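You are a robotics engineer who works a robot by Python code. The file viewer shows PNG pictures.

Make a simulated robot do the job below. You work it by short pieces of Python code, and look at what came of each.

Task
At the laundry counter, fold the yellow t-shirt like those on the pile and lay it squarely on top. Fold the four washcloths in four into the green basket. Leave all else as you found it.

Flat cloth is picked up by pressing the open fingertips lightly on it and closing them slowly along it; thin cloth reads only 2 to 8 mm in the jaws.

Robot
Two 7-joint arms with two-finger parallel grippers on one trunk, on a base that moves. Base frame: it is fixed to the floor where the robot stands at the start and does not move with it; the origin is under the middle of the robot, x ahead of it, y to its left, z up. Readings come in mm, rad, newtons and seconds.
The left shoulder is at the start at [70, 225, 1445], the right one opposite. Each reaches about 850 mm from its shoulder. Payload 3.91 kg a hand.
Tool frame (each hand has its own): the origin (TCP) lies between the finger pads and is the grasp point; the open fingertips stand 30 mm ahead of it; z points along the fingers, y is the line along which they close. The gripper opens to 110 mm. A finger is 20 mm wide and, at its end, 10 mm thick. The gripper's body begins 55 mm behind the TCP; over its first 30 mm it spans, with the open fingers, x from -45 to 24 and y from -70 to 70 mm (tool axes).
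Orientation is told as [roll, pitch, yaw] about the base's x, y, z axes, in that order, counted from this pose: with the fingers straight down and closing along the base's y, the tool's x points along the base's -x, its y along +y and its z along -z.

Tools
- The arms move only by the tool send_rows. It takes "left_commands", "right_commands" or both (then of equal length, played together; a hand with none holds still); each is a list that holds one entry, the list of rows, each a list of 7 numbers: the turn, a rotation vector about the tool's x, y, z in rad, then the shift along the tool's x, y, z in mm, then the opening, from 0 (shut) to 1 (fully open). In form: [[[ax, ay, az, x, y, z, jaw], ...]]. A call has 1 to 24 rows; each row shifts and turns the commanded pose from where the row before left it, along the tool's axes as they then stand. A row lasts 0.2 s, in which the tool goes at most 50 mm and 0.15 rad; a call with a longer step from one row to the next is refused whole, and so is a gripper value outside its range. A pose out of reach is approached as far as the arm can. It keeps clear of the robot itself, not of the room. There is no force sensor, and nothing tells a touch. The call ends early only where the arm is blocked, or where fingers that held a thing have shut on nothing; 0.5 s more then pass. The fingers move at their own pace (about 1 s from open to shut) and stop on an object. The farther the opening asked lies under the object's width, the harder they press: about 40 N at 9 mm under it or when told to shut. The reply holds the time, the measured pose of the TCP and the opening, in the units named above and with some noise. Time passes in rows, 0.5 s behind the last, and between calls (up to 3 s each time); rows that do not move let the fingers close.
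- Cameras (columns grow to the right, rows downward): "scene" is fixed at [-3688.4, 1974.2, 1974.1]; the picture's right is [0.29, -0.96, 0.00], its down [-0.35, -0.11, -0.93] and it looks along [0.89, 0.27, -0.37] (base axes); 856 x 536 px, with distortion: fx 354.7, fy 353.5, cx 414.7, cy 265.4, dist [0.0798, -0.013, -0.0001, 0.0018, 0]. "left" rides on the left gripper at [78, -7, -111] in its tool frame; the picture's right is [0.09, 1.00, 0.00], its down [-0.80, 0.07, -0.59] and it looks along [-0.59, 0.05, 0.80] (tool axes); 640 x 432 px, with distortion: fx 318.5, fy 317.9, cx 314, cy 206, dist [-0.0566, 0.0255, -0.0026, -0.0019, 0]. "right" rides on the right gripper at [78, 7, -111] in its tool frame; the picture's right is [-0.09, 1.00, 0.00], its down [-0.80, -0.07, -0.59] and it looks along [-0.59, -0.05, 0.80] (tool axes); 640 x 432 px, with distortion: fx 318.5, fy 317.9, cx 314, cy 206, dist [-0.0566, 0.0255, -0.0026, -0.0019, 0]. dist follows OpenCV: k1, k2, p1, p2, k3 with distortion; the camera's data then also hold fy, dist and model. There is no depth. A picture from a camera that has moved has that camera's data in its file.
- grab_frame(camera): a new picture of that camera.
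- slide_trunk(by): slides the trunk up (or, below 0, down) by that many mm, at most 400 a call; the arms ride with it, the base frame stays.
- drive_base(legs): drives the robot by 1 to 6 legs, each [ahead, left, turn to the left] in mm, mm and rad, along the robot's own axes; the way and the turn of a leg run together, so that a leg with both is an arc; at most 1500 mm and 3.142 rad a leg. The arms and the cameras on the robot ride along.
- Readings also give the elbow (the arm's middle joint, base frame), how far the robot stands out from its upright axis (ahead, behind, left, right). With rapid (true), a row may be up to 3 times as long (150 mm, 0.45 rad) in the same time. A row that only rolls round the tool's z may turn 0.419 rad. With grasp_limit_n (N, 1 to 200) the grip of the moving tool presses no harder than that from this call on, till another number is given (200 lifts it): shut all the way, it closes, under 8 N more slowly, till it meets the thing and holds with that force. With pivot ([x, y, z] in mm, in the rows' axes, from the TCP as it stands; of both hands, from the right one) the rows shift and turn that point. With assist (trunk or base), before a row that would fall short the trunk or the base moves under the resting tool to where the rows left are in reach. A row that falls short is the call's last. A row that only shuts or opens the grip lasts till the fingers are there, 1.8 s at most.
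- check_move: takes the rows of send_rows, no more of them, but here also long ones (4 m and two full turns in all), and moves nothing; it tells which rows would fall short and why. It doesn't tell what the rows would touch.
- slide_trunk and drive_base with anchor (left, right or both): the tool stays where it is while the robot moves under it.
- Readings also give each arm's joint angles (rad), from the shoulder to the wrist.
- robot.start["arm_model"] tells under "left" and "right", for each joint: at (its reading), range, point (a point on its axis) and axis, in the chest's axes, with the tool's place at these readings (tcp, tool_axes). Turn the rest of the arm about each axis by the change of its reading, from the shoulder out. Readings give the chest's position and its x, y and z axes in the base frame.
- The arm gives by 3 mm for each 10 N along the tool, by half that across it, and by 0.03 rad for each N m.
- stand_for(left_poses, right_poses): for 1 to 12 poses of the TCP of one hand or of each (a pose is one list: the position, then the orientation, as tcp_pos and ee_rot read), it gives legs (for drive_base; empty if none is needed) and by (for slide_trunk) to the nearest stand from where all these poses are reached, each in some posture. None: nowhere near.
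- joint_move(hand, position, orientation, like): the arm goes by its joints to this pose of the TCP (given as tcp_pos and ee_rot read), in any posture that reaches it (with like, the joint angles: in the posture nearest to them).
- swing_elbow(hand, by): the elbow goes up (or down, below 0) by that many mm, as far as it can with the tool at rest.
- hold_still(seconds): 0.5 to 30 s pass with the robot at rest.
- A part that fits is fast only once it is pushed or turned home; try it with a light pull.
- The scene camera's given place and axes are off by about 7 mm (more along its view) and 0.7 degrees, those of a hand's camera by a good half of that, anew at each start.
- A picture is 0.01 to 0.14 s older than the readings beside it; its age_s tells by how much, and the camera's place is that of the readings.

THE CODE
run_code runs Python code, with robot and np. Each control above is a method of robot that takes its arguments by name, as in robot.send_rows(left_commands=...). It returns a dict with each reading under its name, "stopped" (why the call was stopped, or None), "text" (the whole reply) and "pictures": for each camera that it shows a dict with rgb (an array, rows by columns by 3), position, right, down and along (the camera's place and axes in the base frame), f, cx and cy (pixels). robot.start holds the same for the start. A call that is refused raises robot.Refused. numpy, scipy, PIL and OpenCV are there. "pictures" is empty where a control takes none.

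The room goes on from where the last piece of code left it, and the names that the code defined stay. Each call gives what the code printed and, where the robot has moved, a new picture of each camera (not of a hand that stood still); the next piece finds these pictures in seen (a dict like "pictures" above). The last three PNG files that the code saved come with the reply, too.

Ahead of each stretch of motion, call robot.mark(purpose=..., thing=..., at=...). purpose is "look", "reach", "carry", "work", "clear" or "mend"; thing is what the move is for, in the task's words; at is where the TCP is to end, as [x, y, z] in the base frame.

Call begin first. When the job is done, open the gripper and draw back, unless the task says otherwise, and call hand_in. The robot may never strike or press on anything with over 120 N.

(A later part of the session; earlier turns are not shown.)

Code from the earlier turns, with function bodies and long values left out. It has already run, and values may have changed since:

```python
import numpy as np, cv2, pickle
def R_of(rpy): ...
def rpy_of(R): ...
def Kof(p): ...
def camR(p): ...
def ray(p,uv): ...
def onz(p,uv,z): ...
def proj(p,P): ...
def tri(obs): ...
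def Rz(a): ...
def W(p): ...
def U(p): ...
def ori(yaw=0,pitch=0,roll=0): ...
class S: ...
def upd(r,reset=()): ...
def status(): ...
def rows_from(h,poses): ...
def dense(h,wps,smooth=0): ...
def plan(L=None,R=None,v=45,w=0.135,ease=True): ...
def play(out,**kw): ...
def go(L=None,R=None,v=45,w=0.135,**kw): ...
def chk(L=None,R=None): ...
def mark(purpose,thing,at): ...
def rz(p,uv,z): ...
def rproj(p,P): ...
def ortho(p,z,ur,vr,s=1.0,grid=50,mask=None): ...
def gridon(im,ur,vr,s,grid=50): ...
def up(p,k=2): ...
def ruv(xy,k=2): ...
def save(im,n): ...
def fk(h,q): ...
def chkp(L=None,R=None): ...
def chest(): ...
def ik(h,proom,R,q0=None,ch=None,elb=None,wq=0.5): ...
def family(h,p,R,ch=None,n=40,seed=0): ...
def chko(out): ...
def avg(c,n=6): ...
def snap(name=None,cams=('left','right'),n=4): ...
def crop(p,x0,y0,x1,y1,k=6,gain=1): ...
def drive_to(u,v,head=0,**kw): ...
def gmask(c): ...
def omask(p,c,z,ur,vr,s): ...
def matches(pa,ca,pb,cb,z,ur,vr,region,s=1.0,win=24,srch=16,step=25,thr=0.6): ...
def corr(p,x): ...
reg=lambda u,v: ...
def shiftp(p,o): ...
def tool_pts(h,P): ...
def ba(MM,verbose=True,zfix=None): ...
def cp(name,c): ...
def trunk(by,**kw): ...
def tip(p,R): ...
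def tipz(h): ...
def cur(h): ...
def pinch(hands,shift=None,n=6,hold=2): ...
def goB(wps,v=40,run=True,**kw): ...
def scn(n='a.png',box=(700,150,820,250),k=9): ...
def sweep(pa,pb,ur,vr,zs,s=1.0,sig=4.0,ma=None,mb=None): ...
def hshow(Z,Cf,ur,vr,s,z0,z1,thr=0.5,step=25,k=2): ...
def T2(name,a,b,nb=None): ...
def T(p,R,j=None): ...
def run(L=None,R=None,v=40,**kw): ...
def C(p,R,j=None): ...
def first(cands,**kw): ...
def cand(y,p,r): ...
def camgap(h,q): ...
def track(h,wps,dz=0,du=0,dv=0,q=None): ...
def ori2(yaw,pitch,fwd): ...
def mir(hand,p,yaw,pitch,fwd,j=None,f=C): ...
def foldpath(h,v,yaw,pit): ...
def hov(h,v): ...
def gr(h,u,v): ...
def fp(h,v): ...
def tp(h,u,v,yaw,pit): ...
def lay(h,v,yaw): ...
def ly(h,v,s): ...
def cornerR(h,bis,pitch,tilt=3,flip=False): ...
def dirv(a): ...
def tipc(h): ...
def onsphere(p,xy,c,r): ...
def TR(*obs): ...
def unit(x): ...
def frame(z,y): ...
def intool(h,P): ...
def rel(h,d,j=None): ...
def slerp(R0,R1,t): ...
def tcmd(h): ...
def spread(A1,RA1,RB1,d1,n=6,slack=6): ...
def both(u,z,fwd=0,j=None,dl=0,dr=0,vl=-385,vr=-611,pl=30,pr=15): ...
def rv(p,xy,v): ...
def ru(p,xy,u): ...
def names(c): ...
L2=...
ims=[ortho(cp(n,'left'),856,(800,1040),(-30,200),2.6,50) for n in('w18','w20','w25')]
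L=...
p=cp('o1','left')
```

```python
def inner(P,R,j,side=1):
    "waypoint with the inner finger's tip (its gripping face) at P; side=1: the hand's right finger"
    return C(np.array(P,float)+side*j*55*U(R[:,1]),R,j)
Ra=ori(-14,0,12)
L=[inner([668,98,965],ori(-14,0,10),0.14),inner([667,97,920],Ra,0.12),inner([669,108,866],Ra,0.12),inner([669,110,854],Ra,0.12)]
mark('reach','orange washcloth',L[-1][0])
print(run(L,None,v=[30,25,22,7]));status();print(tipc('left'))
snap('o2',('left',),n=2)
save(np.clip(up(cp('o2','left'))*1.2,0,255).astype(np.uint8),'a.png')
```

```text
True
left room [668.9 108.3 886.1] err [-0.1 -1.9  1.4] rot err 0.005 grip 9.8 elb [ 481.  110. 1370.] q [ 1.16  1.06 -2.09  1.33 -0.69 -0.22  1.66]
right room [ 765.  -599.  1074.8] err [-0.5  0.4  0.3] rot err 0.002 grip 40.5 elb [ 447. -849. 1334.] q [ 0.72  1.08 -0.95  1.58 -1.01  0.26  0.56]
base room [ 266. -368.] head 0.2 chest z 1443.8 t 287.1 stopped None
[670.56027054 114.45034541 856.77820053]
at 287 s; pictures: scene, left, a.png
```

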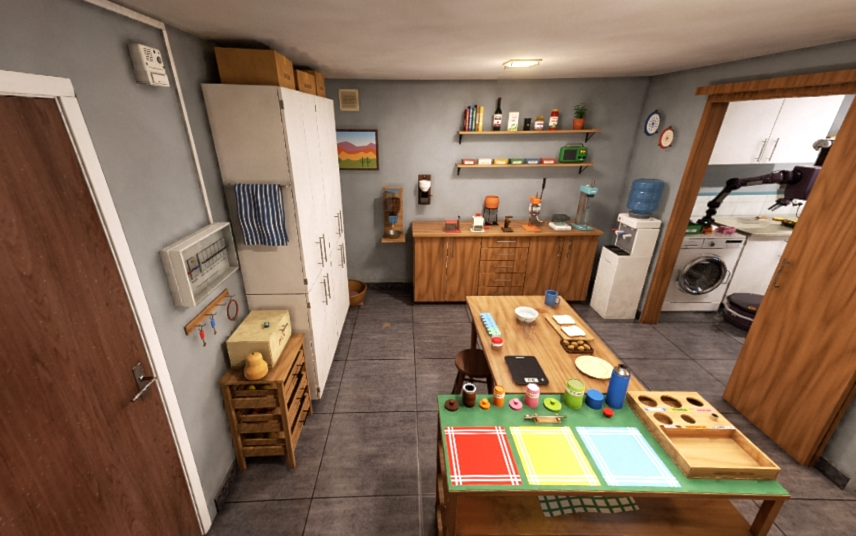

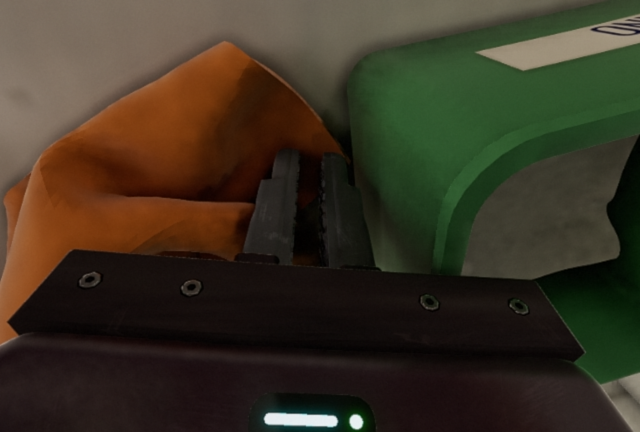

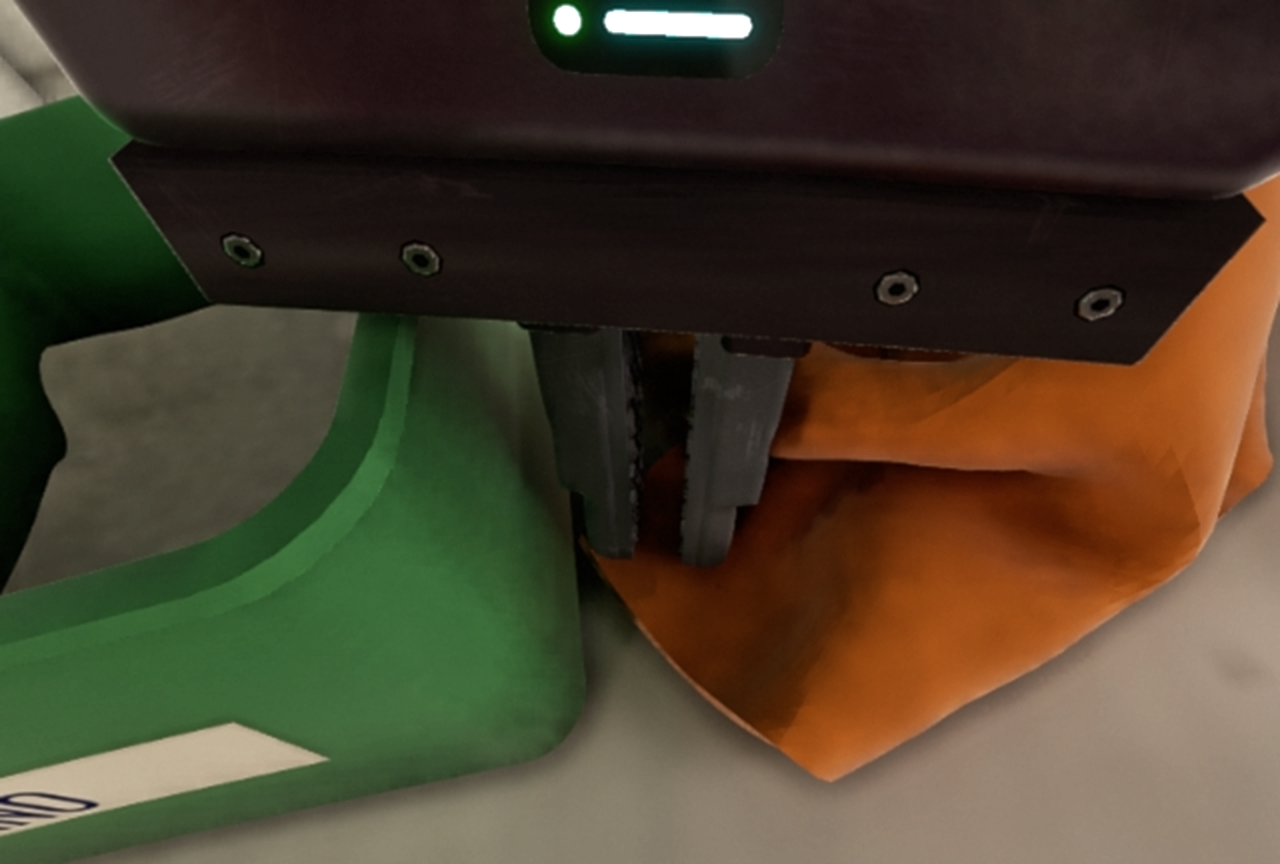

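```python
L=[inner([667,85,853.2],ori(-14,0,12),0.15),inner([665,50,852.5],ori(-14,0,9),0.3),inner([664,26,851.8],ori(-14,0,4),0.38)]
mark('work','orange washcloth',L[-1][0])
print(run(L,None,v=[12,14,12]));status();print(tipc('left'))
snap('o3',('left',),n=3)
p=cp('o3','left');save(np.clip(up(p)*1.2,0,255).astype(np.uint8),'a.png');save(np.clip(ortho(p,855,(590,760),(-40,150),4.5,25)*1.3,0,255).astype(np.uint8),'b.png')
```

```text
True
left room [668.6  43.6 885.4] err [ 0.1 -0.6  2.2] rot err 0.006 grip 41.9 elb [ 490.  104. 1367.] q [ 1.16  1.02 -2.05  1.39 -0.72 -0.15  1.72]
right room [ 764.8 -598.7 1074.9] err [-0.6  0.6  0.4] rot err 0.002 grip 40.5 elb [ 447. -849. 1334.] q [ 0.72  1.08 -0.96  1.58 -1.01  0.26  0.56]
base room [ 266. -368.] head 0.2 chest z 1443.9 t 288.7 stopped None
[669.22252037  45.76012406 855.48439529]
at 289 s; pictures: scene, left, a.png, b.png
```

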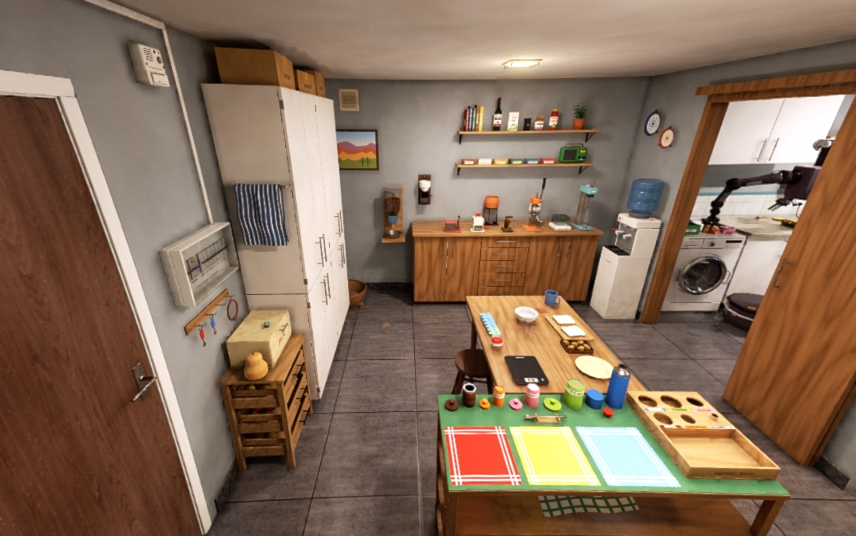

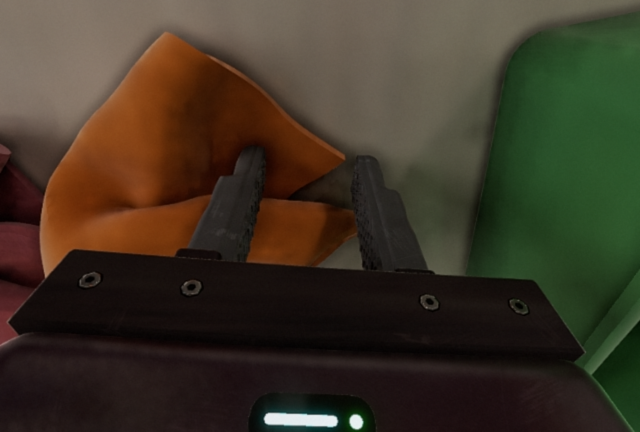

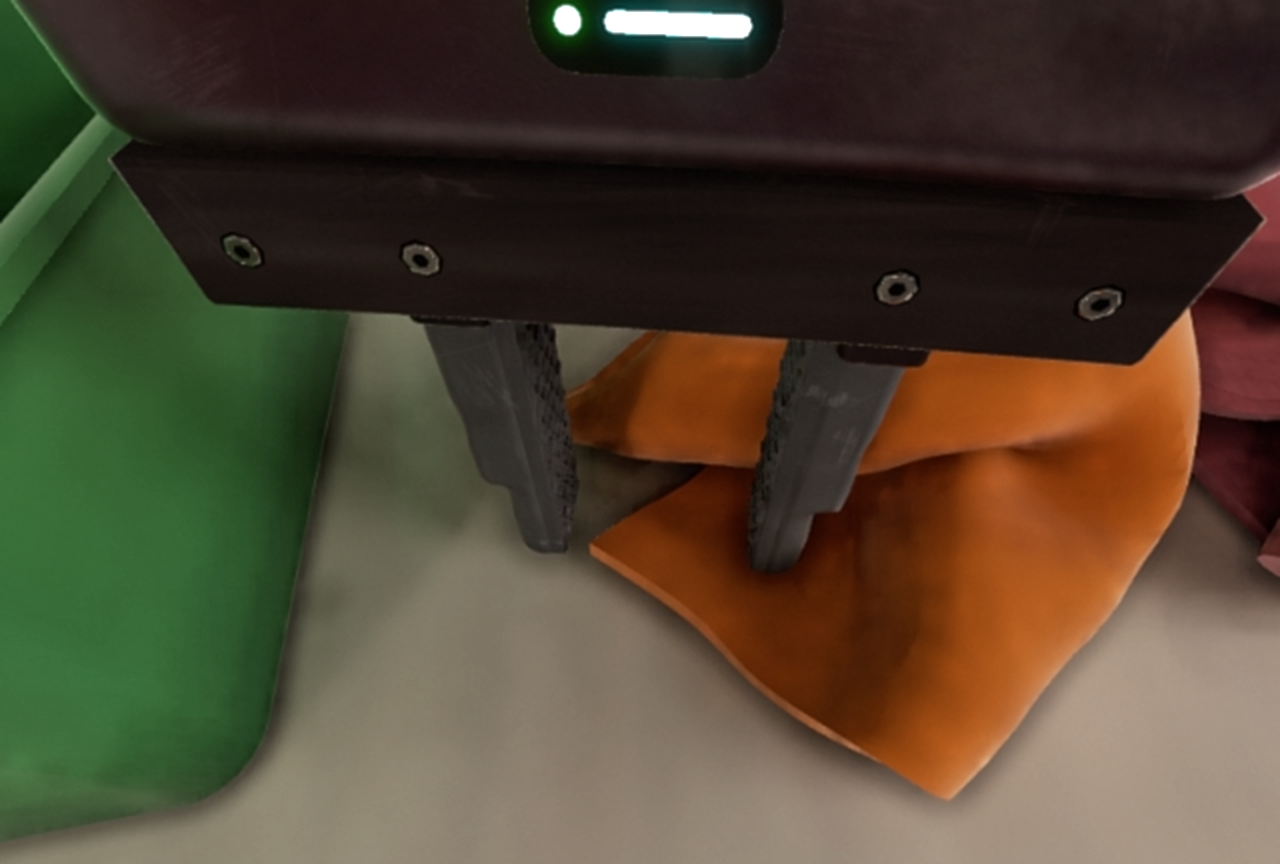

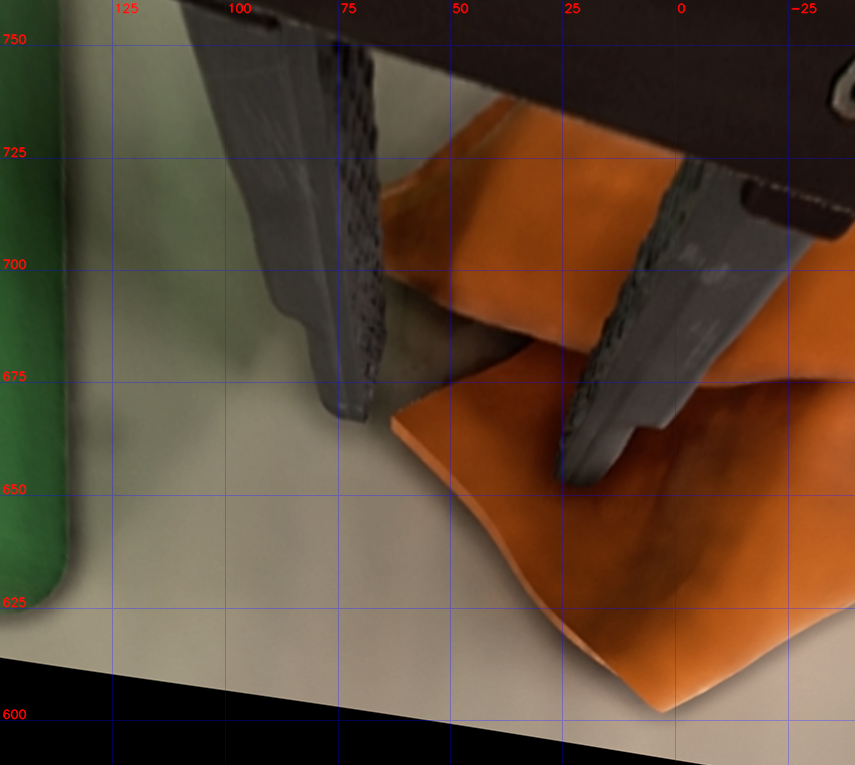

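```python
Rg=ori(-6,0,-3)
L=[inner([663.5,27,851.3],Rg,0.38)]
print(run(L,None,v=5));print(tipc('left'))
d=-U(Rg[:,1]);d[2]=0
pinch(['left'],{'left':d*16+[0,0,-0.3]},6);status();print(tipc('left'))
snap('o4',('left',),n=2)
save(np.clip(up(cp('o4','left'))*1.2,0,255).astype(np.uint8),'a.png')
```

```text
True
[666.29283588  45.28512013 852.34386418]
left room [665.4  33.1 883. ] err [ 1.2 -0.4  3.1] rot err 0.002 grip 2.8 elb [ 483.  107. 1362.] q [ 1.11  1.04 -1.99  1.36 -0.71 -0.02  1.81]
right room [ 764.8 -598.8 1074.9] err [-0.7  0.5  0.4] rot err 0.002 grip 40.5 elb [ 447. -849. 1334.] q [ 0.72  1.08 -0.96  1.58 -1.01  0.26  0.56]
base room [ 266. -368.] head 0.2 chest z 1443.9 t 291.3 stopped None
[665.25730982  31.5116131  853.04055086]
at 291 s; pictures: scene, left, a.png
```

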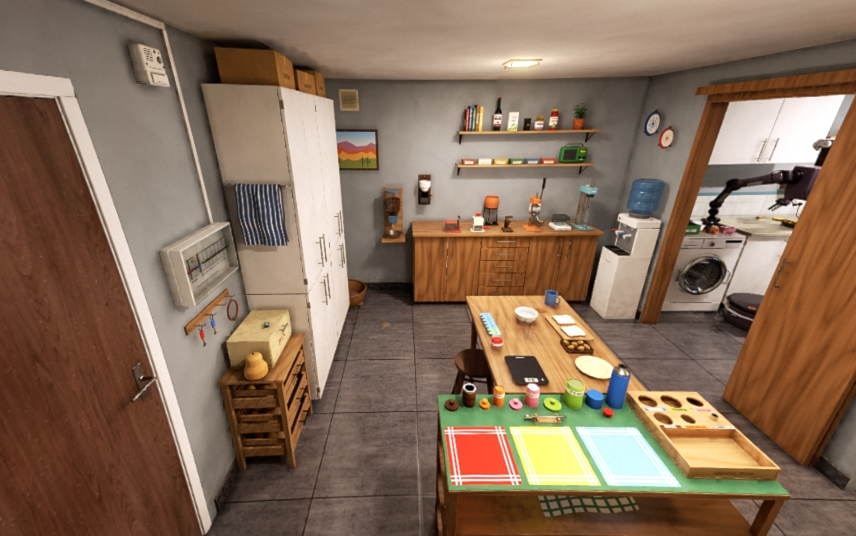

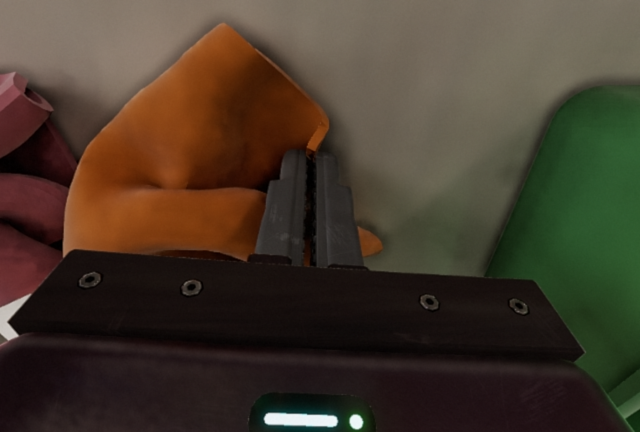

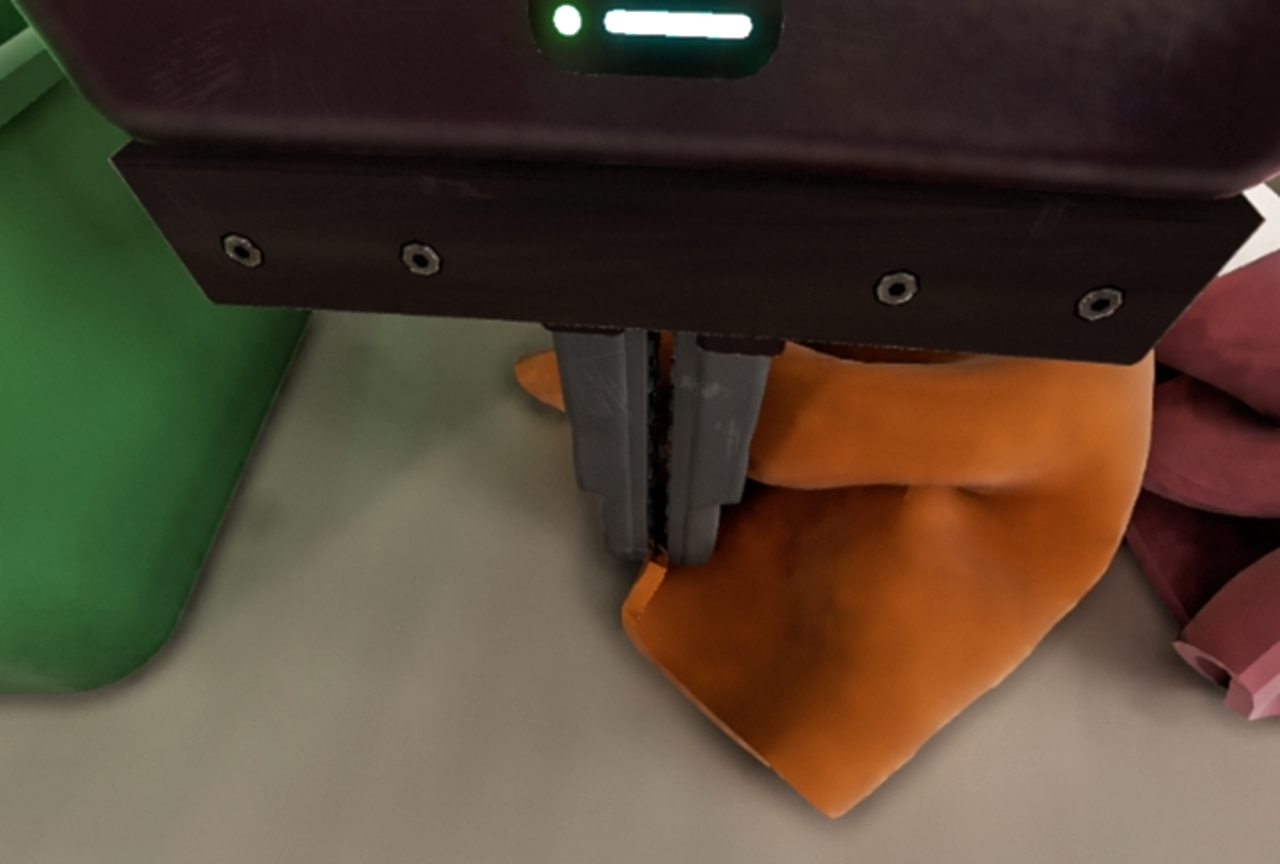

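```python
L=[C([665,25,890],ori(-6,0,0)),C([665,0,1030],ori(-15,0,0)),C([668,-30,1170],ori(-30,0,0)),C([672,-100,1270],ori2(-48,0,3)),C([682,-280,1275],ori2(-72,-2,5)),C([690,-385,1262],ori2(-85,-3,6)),C([690,-392,1232],ori2(-85,-3,6))]
r0=tcmd('right');Rr=S.cmd['right'][1];r1=np.array([690,-640,1040.]);Rr1=ori(80,56)
R=[C(r0+(r1-r0)*t,slerp(Rr,Rr1,t),0.38) for t in(0,0,0,0.3,0.8,1,1)]
mark('carry','orange washcloth',L[-1][0])
out=plan(L,R,v=[15,35,38,38,35,24,12]);print(len(out['left']),chko(out))
```

```text
30 every row is in reach
at 291 s; pictures: scene
```

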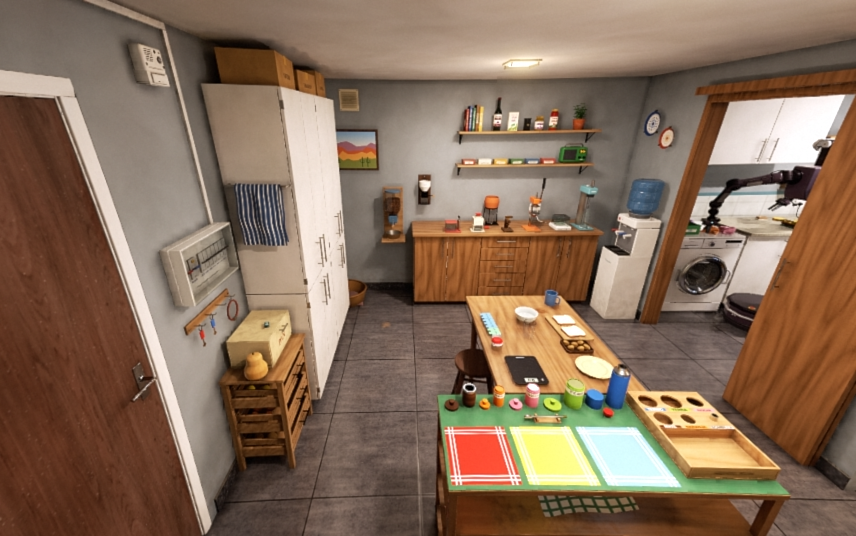

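```python
play(out);status()
snap('o5',n=1)
save(up(cp('o5','left')),'a.png');save(up(cp('o5','right')),'b.png');scn('c.png',(700,150,820,250),9)
```

```text
left room [ 687.4 -395.2 1262.1] err [ 0.4 -1.7  0.3] rot err 0.003 grip 2.7 elb [ 577. -140. 1624.] q [ 2.24  0.07 -1.98  1.81 -1.13  0.47  1.8 ]
right room [ 685.4 -664.8 1056.5] err [-0.3 -0.3 -0.3] rot err 0.004 grip 40.5 elb [ 384. -879. 1368.] q [ 0.43  1.32 -0.93  1.59 -0.76  0.69  0.38]
base room [ 266. -368.] head 0.2 chest z 1444.5 t 299.7 stopped None
at 304 s; pictures: scene, right, left, a.png, b.png, c.png
```

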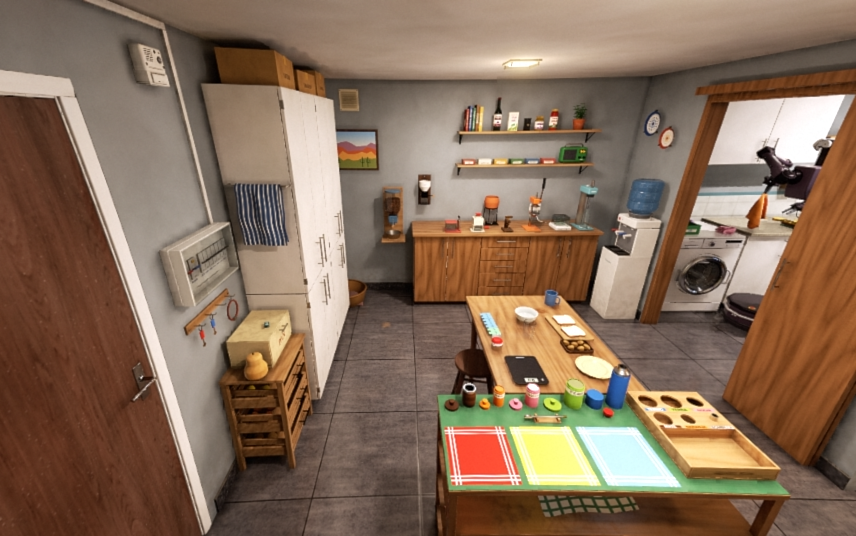

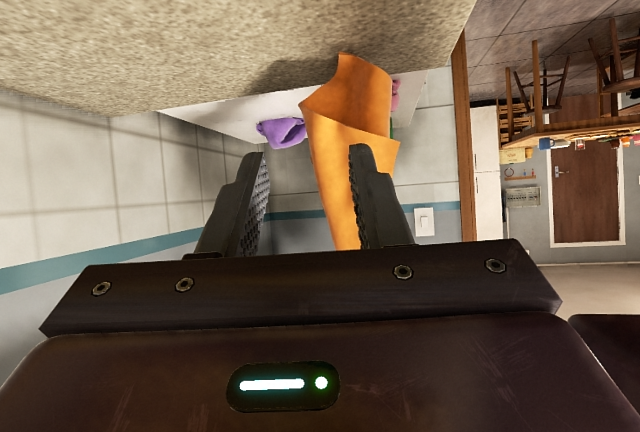

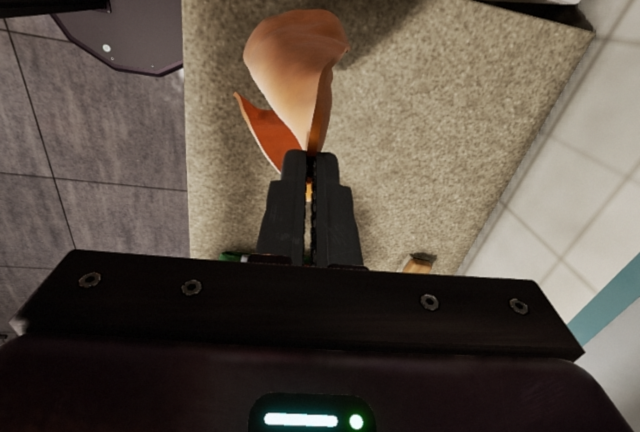

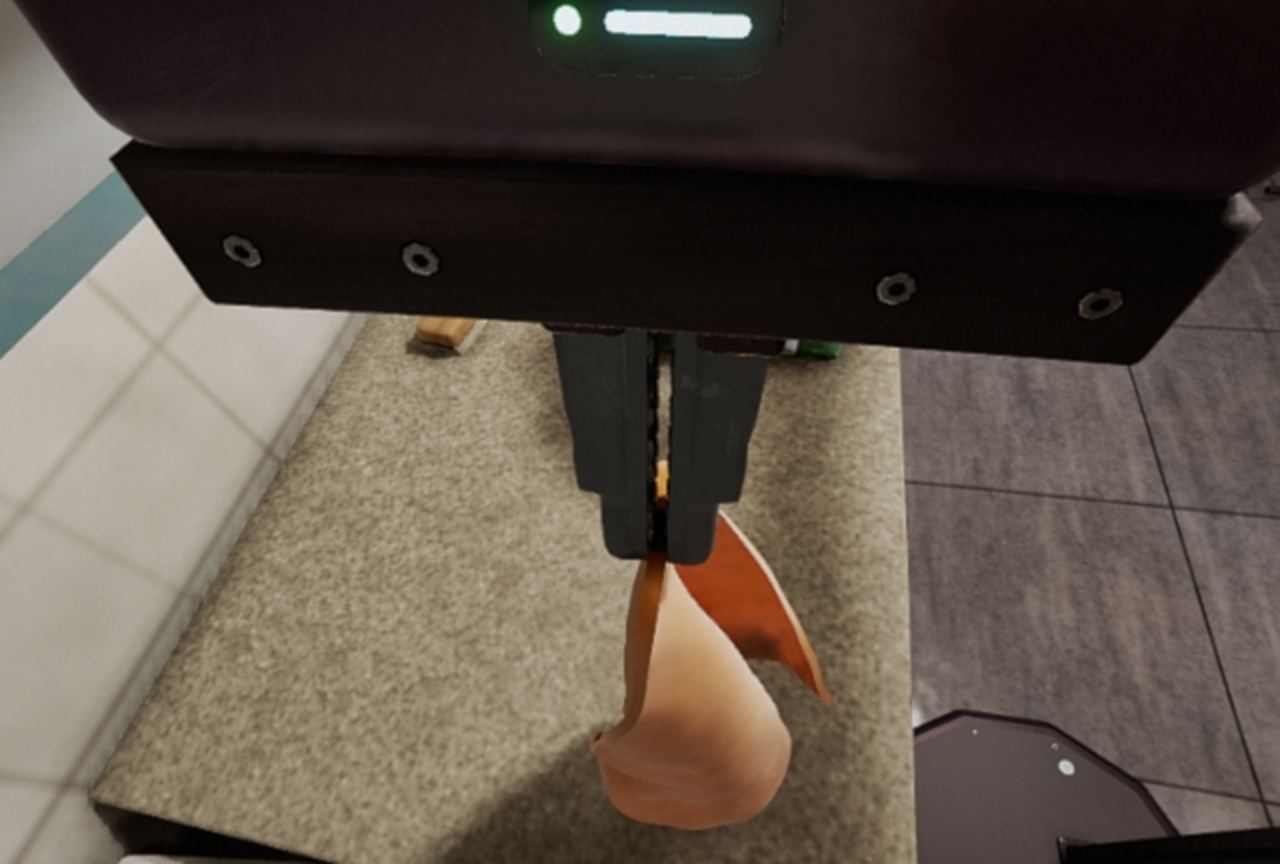

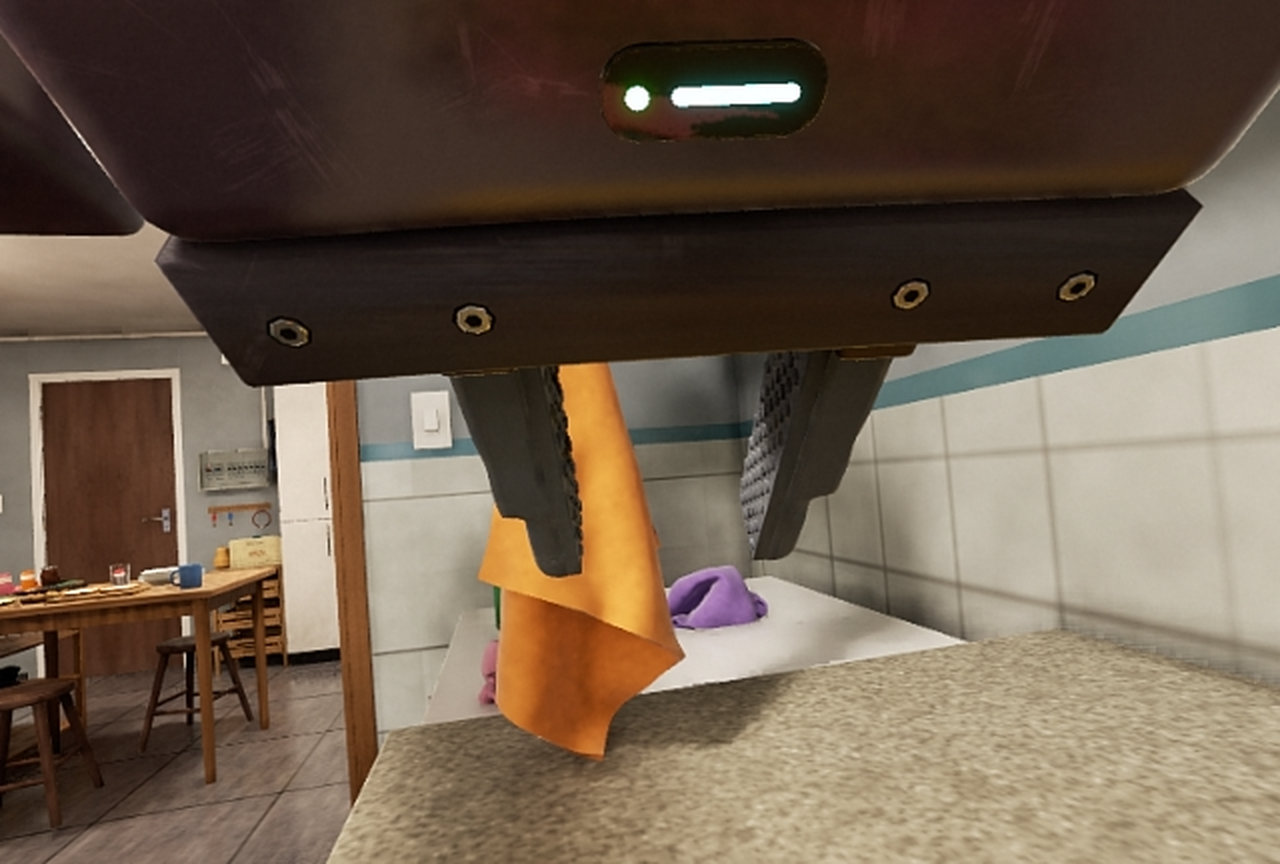

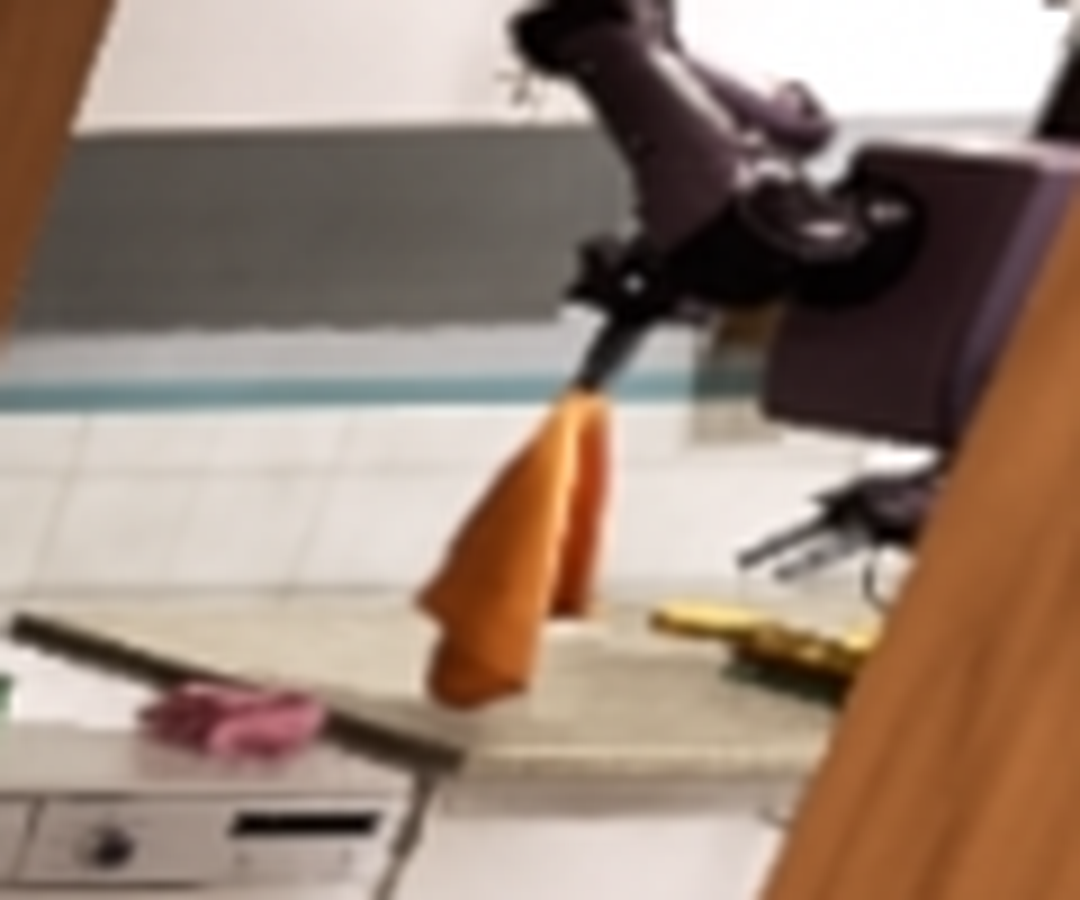

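```python
snap('o6',n=3)
pl,pr=cp('o6','left'),cp('o6','right')
save(np.hstack([crop(pl,540,440,900,860,5),crop(pr,420,350,780,770,5)]),'a.png')
print(T2('o6',(830,703),(480,578)),T2('o6',(595,742),(658,540)))
```

```text
(array([ 629.5, -414.1, 1005.5]), 4.6) (array([ 747.4, -374.5, 1012.3]), 2.7)
at 306 s; pictures: a.png
```

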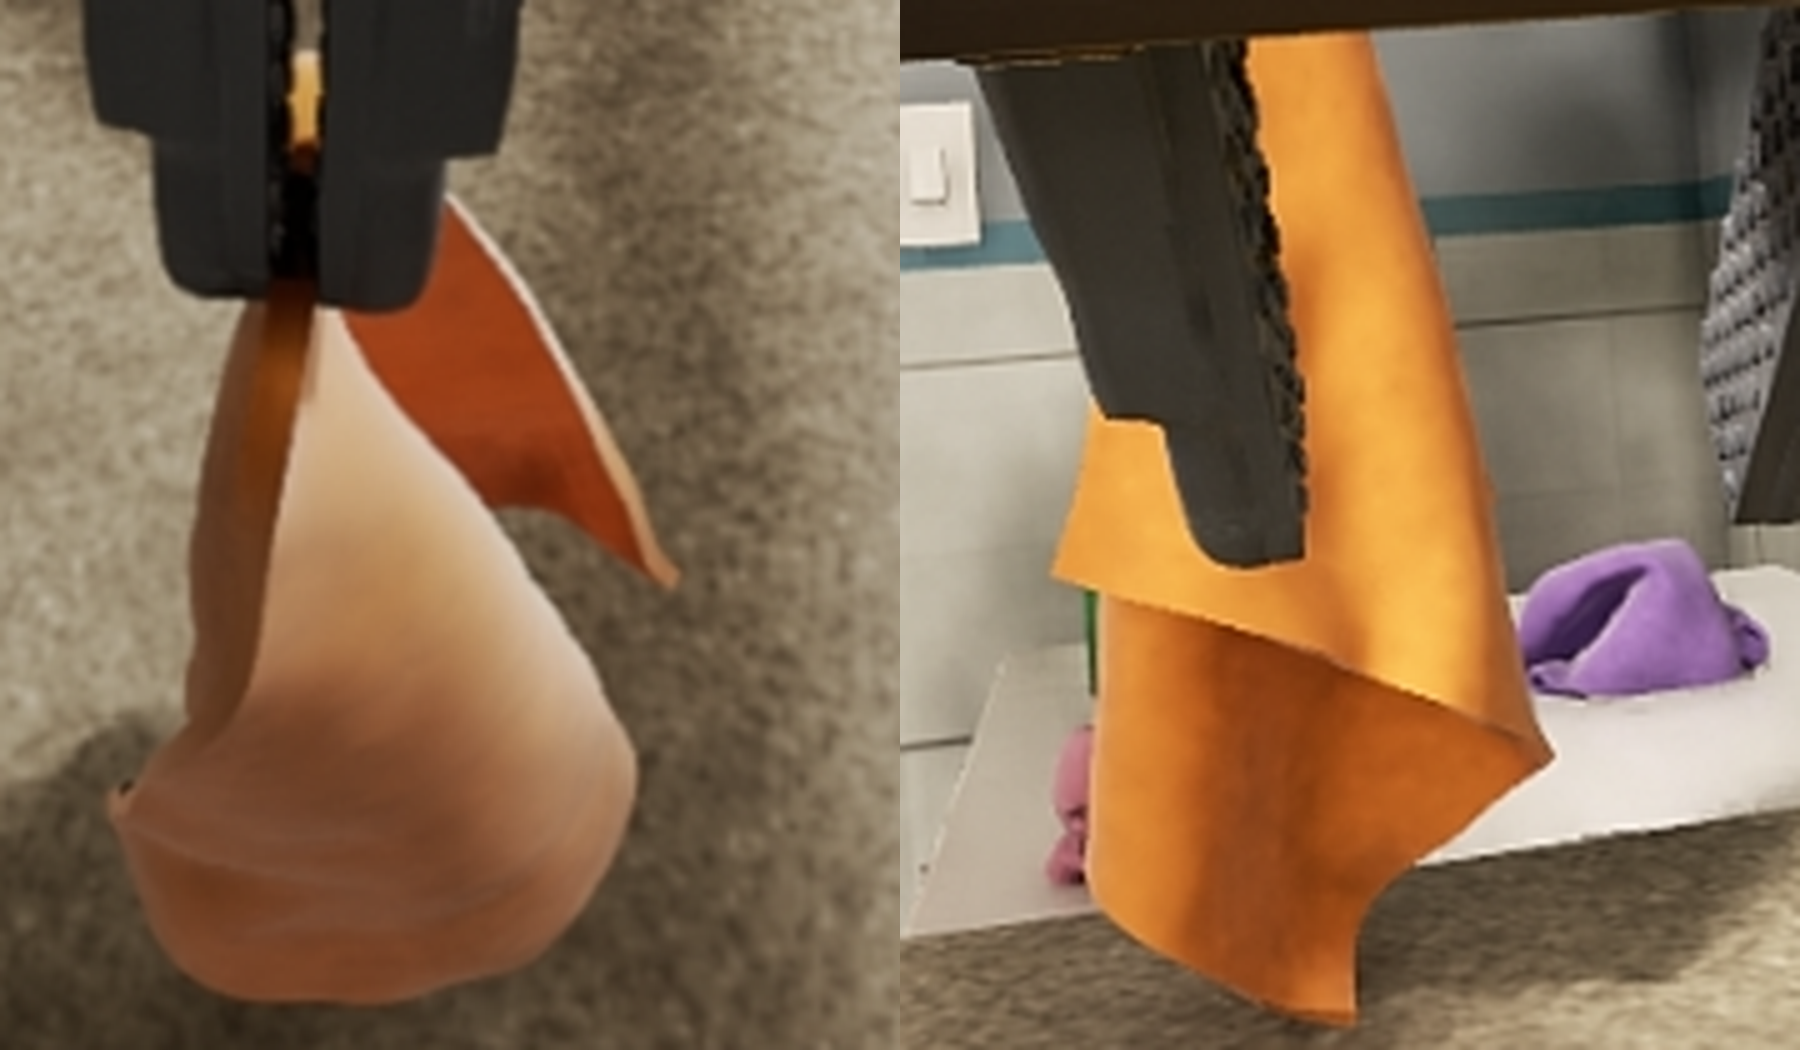

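```python
print(T2('o6',(812,674),(481,580)))
L=[C([715,-392,1236],ori2(-55,-2,6)),C([725,-392,1230],ori(-25,4,3))]
R=[C([670,-590,1035],ori(58,62),0.38),C([650,-520,1025],ori(35,68),0.38)]
mark('reach','orange washcloth',R[-1][0])
out=plan(L,R,v=25,w=0.09);print(len(out['left']),chko(out))
```

```text
(array([ 635. , -428.3, 1005.7]), 0.2)
12 every row is in reach
at 306 s; pictures: scene
```

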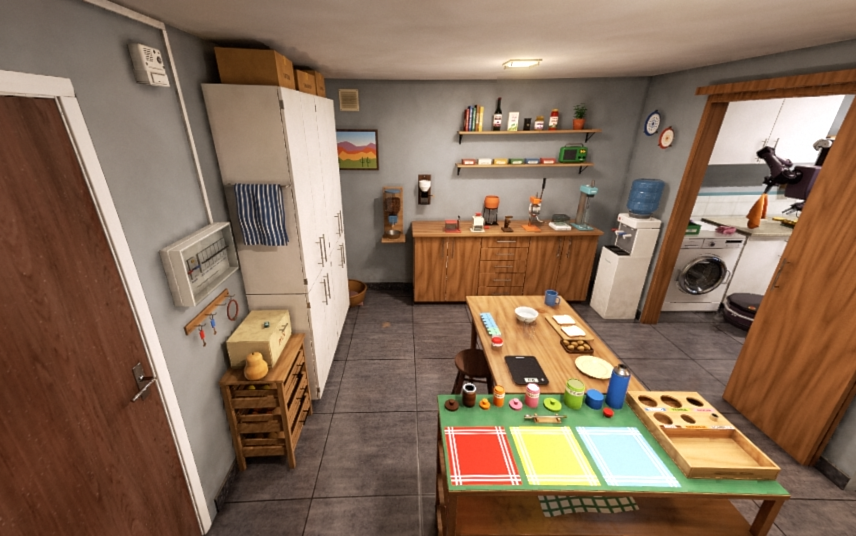

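```python
play(out);status()
_=avg('left',3)
snap('o7',n=1)
pl,pr=cp('o7','left'),cp('o7','right')
save(up(pl),'a.png');save(up(pr),'b.png')
```

```text
left room [ 723.1 -393.8 1260.3] err [ 0.7 -1.2  0.4] rot err 0.006 grip 2.7 elb [ 599. -130. 1589.] q [ 2.09  0.1  -1.91  1.66 -1.26  0.4   2.68]
right room [ 626.7 -536.5 1036.6] err [-0.5 -0.5  0.4] rot err 0.005 grip 40.5 elb [ 320. -867. 1323.] q [-0.21  1.21 -1.    2.08  0.52 -0.    0.66]
base room [ 266. -368.] head 0.2 chest z 1444.1 t 309.1 stopped None
at 311 s; pictures: scene, right, left, a.png, b.png
```

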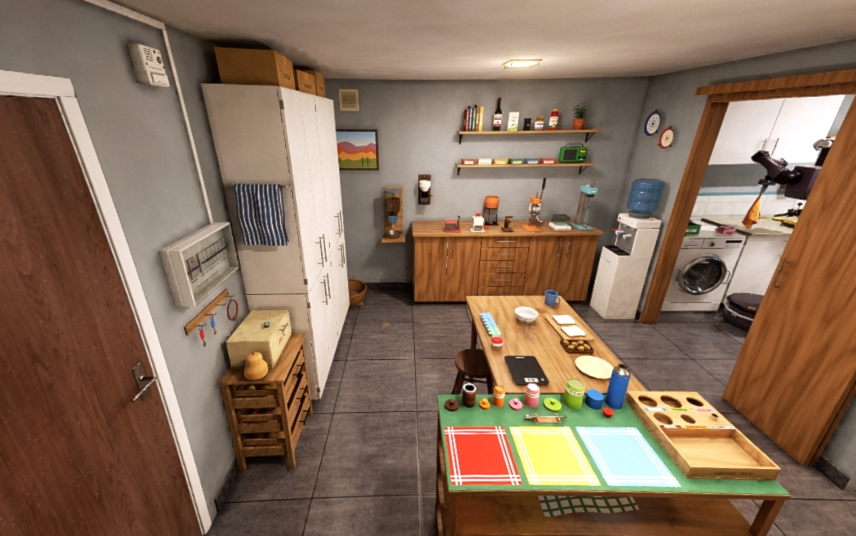

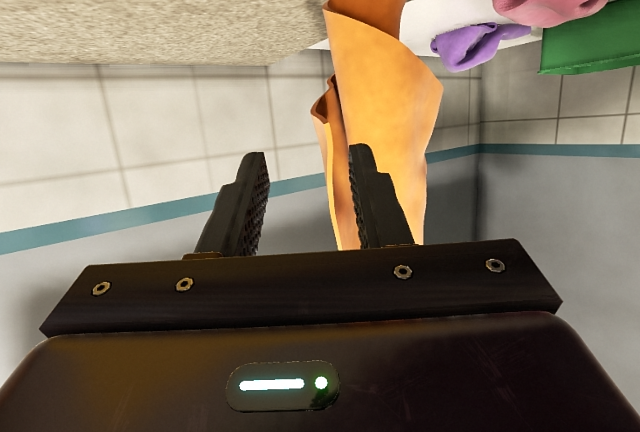

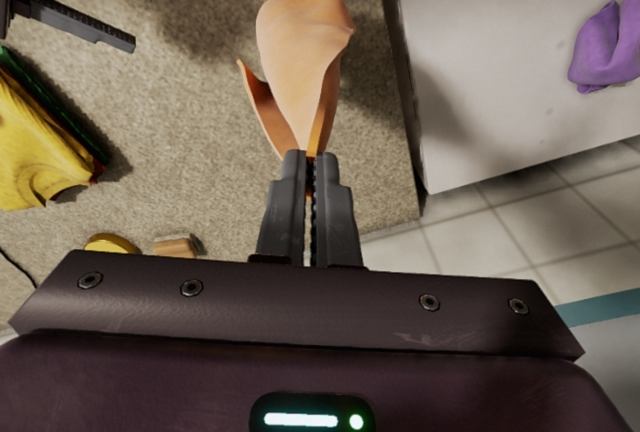

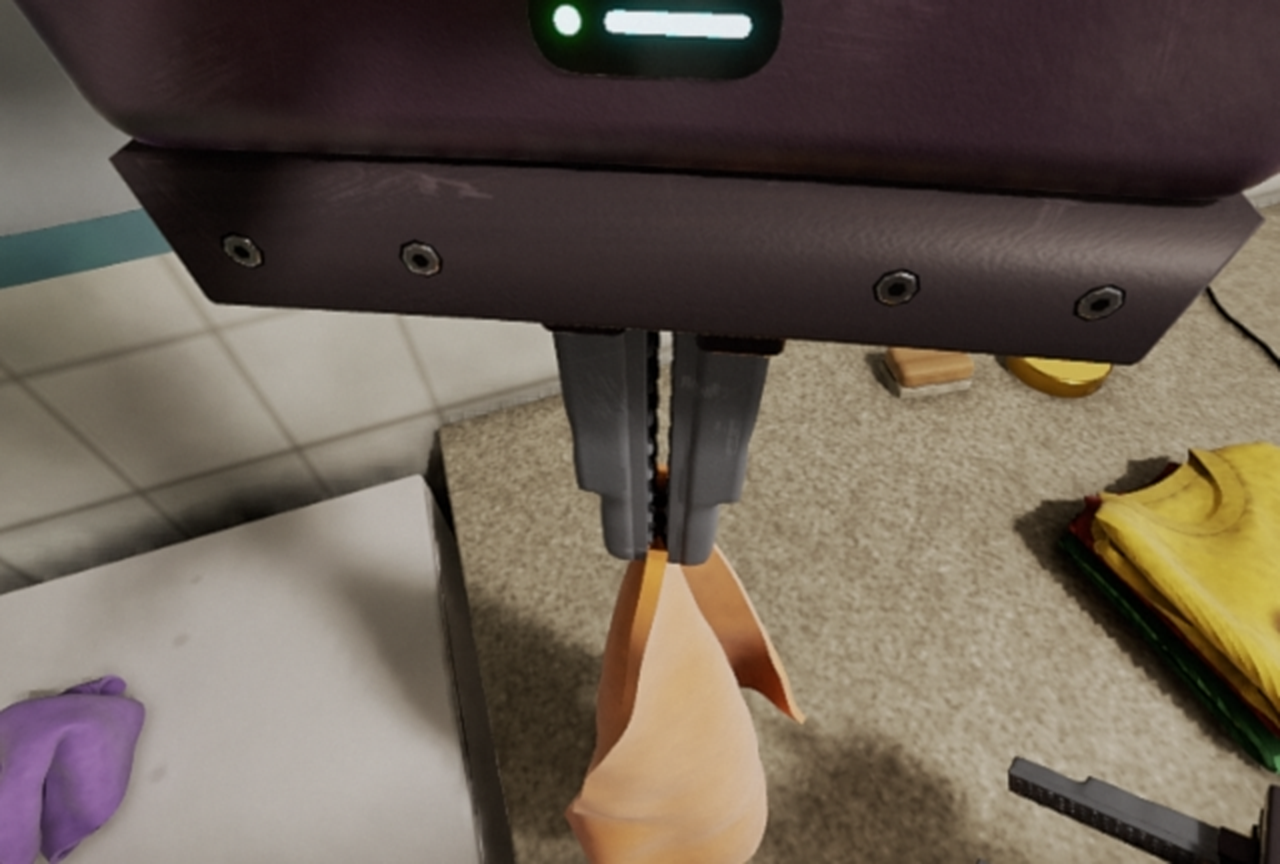

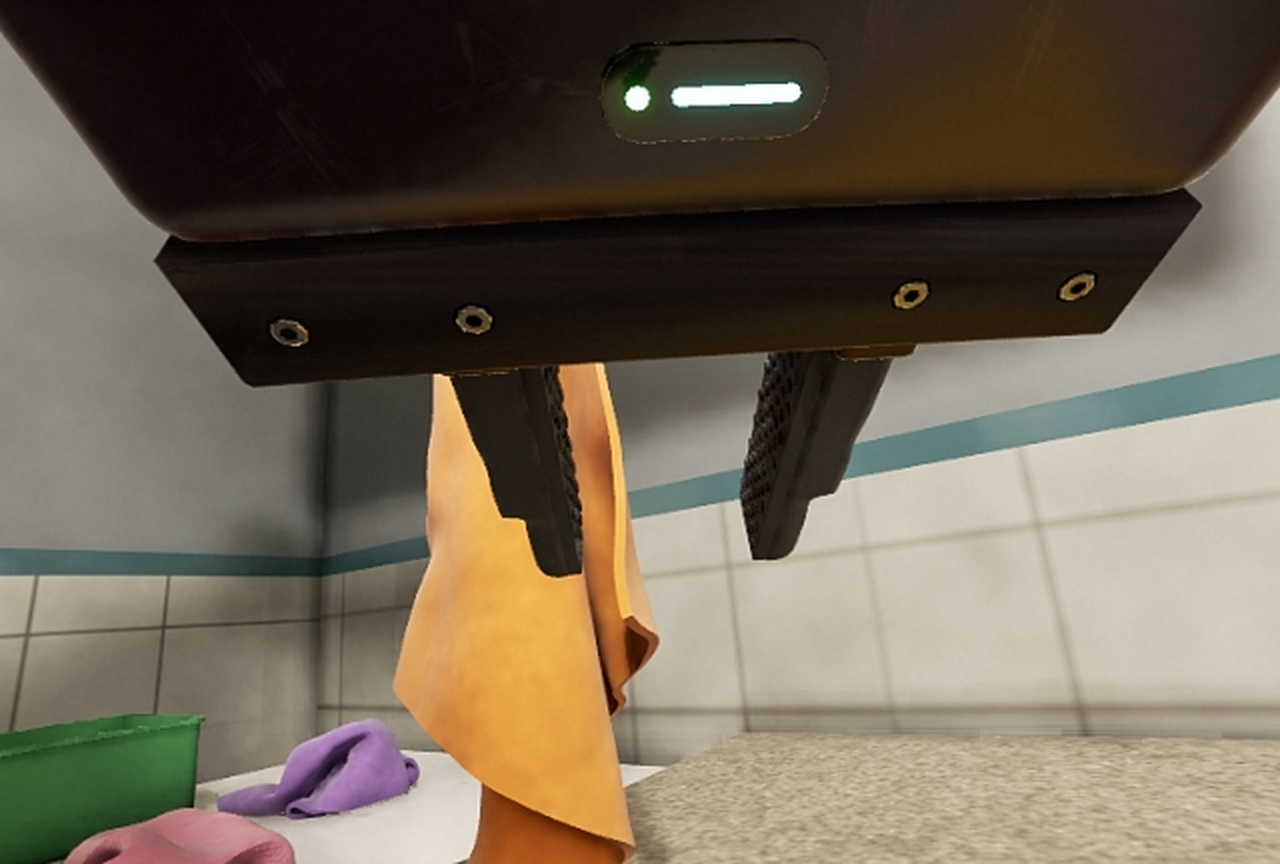

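```python
print(T2('o7',(803,721),(632,617)),T2('o7',(765,694),(657,641)),T2('o7',(745,688),(625,683)),T2('o7',(765,635),(625,540)))
snap('o8',n=1)
pl,pr=cp('o8','left'),cp('o8','right')
save(np.hstack([crop(pl,660,520,860,760,8),crop(pr,540,500,740,740,8)]),'a.png')
```

```text
(array([ 724.2, -460.9, 1007.9]), 3.9) (array([ 749. , -453. ,  996.6]), 1.7) (array([ 754.7, -440.2,  982.9]), 10.1) (array([ 756. , -446.3, 1045.6]), 11.1)
at 311 s; pictures: a.png
```

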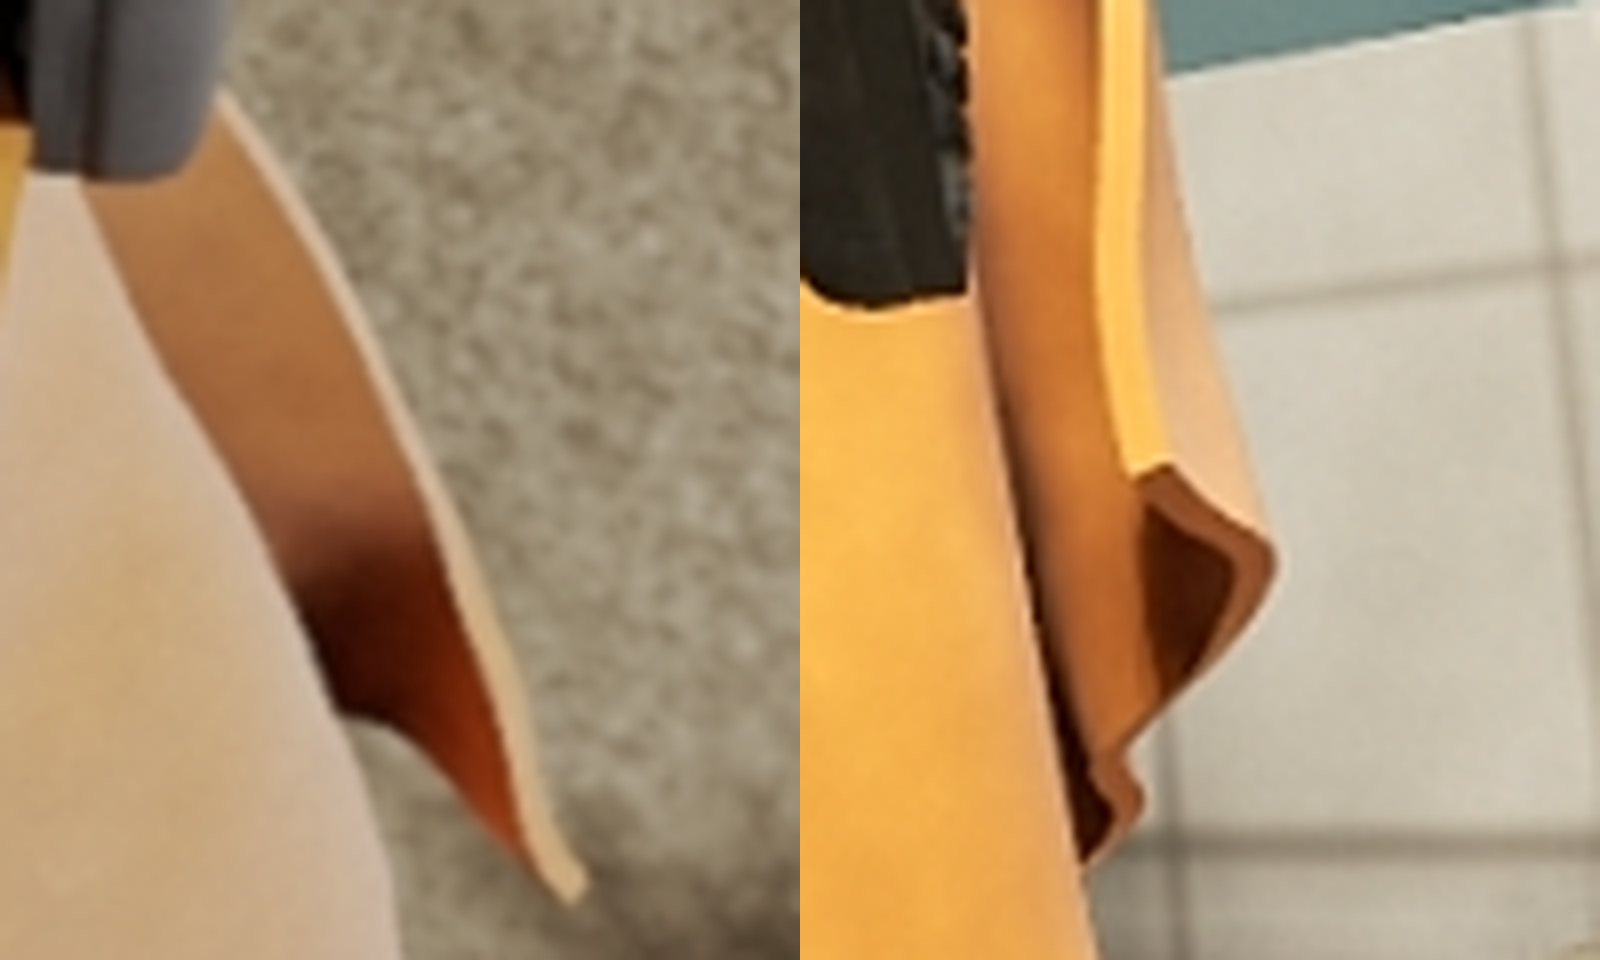

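```python
def omask(rgb,hue,dh=12,smin=110):
    h=cv2.cvtColor(rgb,cv2.COLOR_RGB2HSV).astype(int);d=np.abs((h[...,0]-hue+90)%180-90)
    return (d<dh)&(h[...,1]>smin)
import cv2
ts=[]
for i in range(6):
    snap('t%d'%i,n=1);a,b=cp('t%d'%i,'left'),cp('t%d'%i,'right')
    ts.append(np.vstack([crop(a,740,660,860,780,5),crop(b,580,570,700,690,5)]))
save(np.hstack(ts),'a.png')
```

```text
at 311 s; pictures: a.png
```

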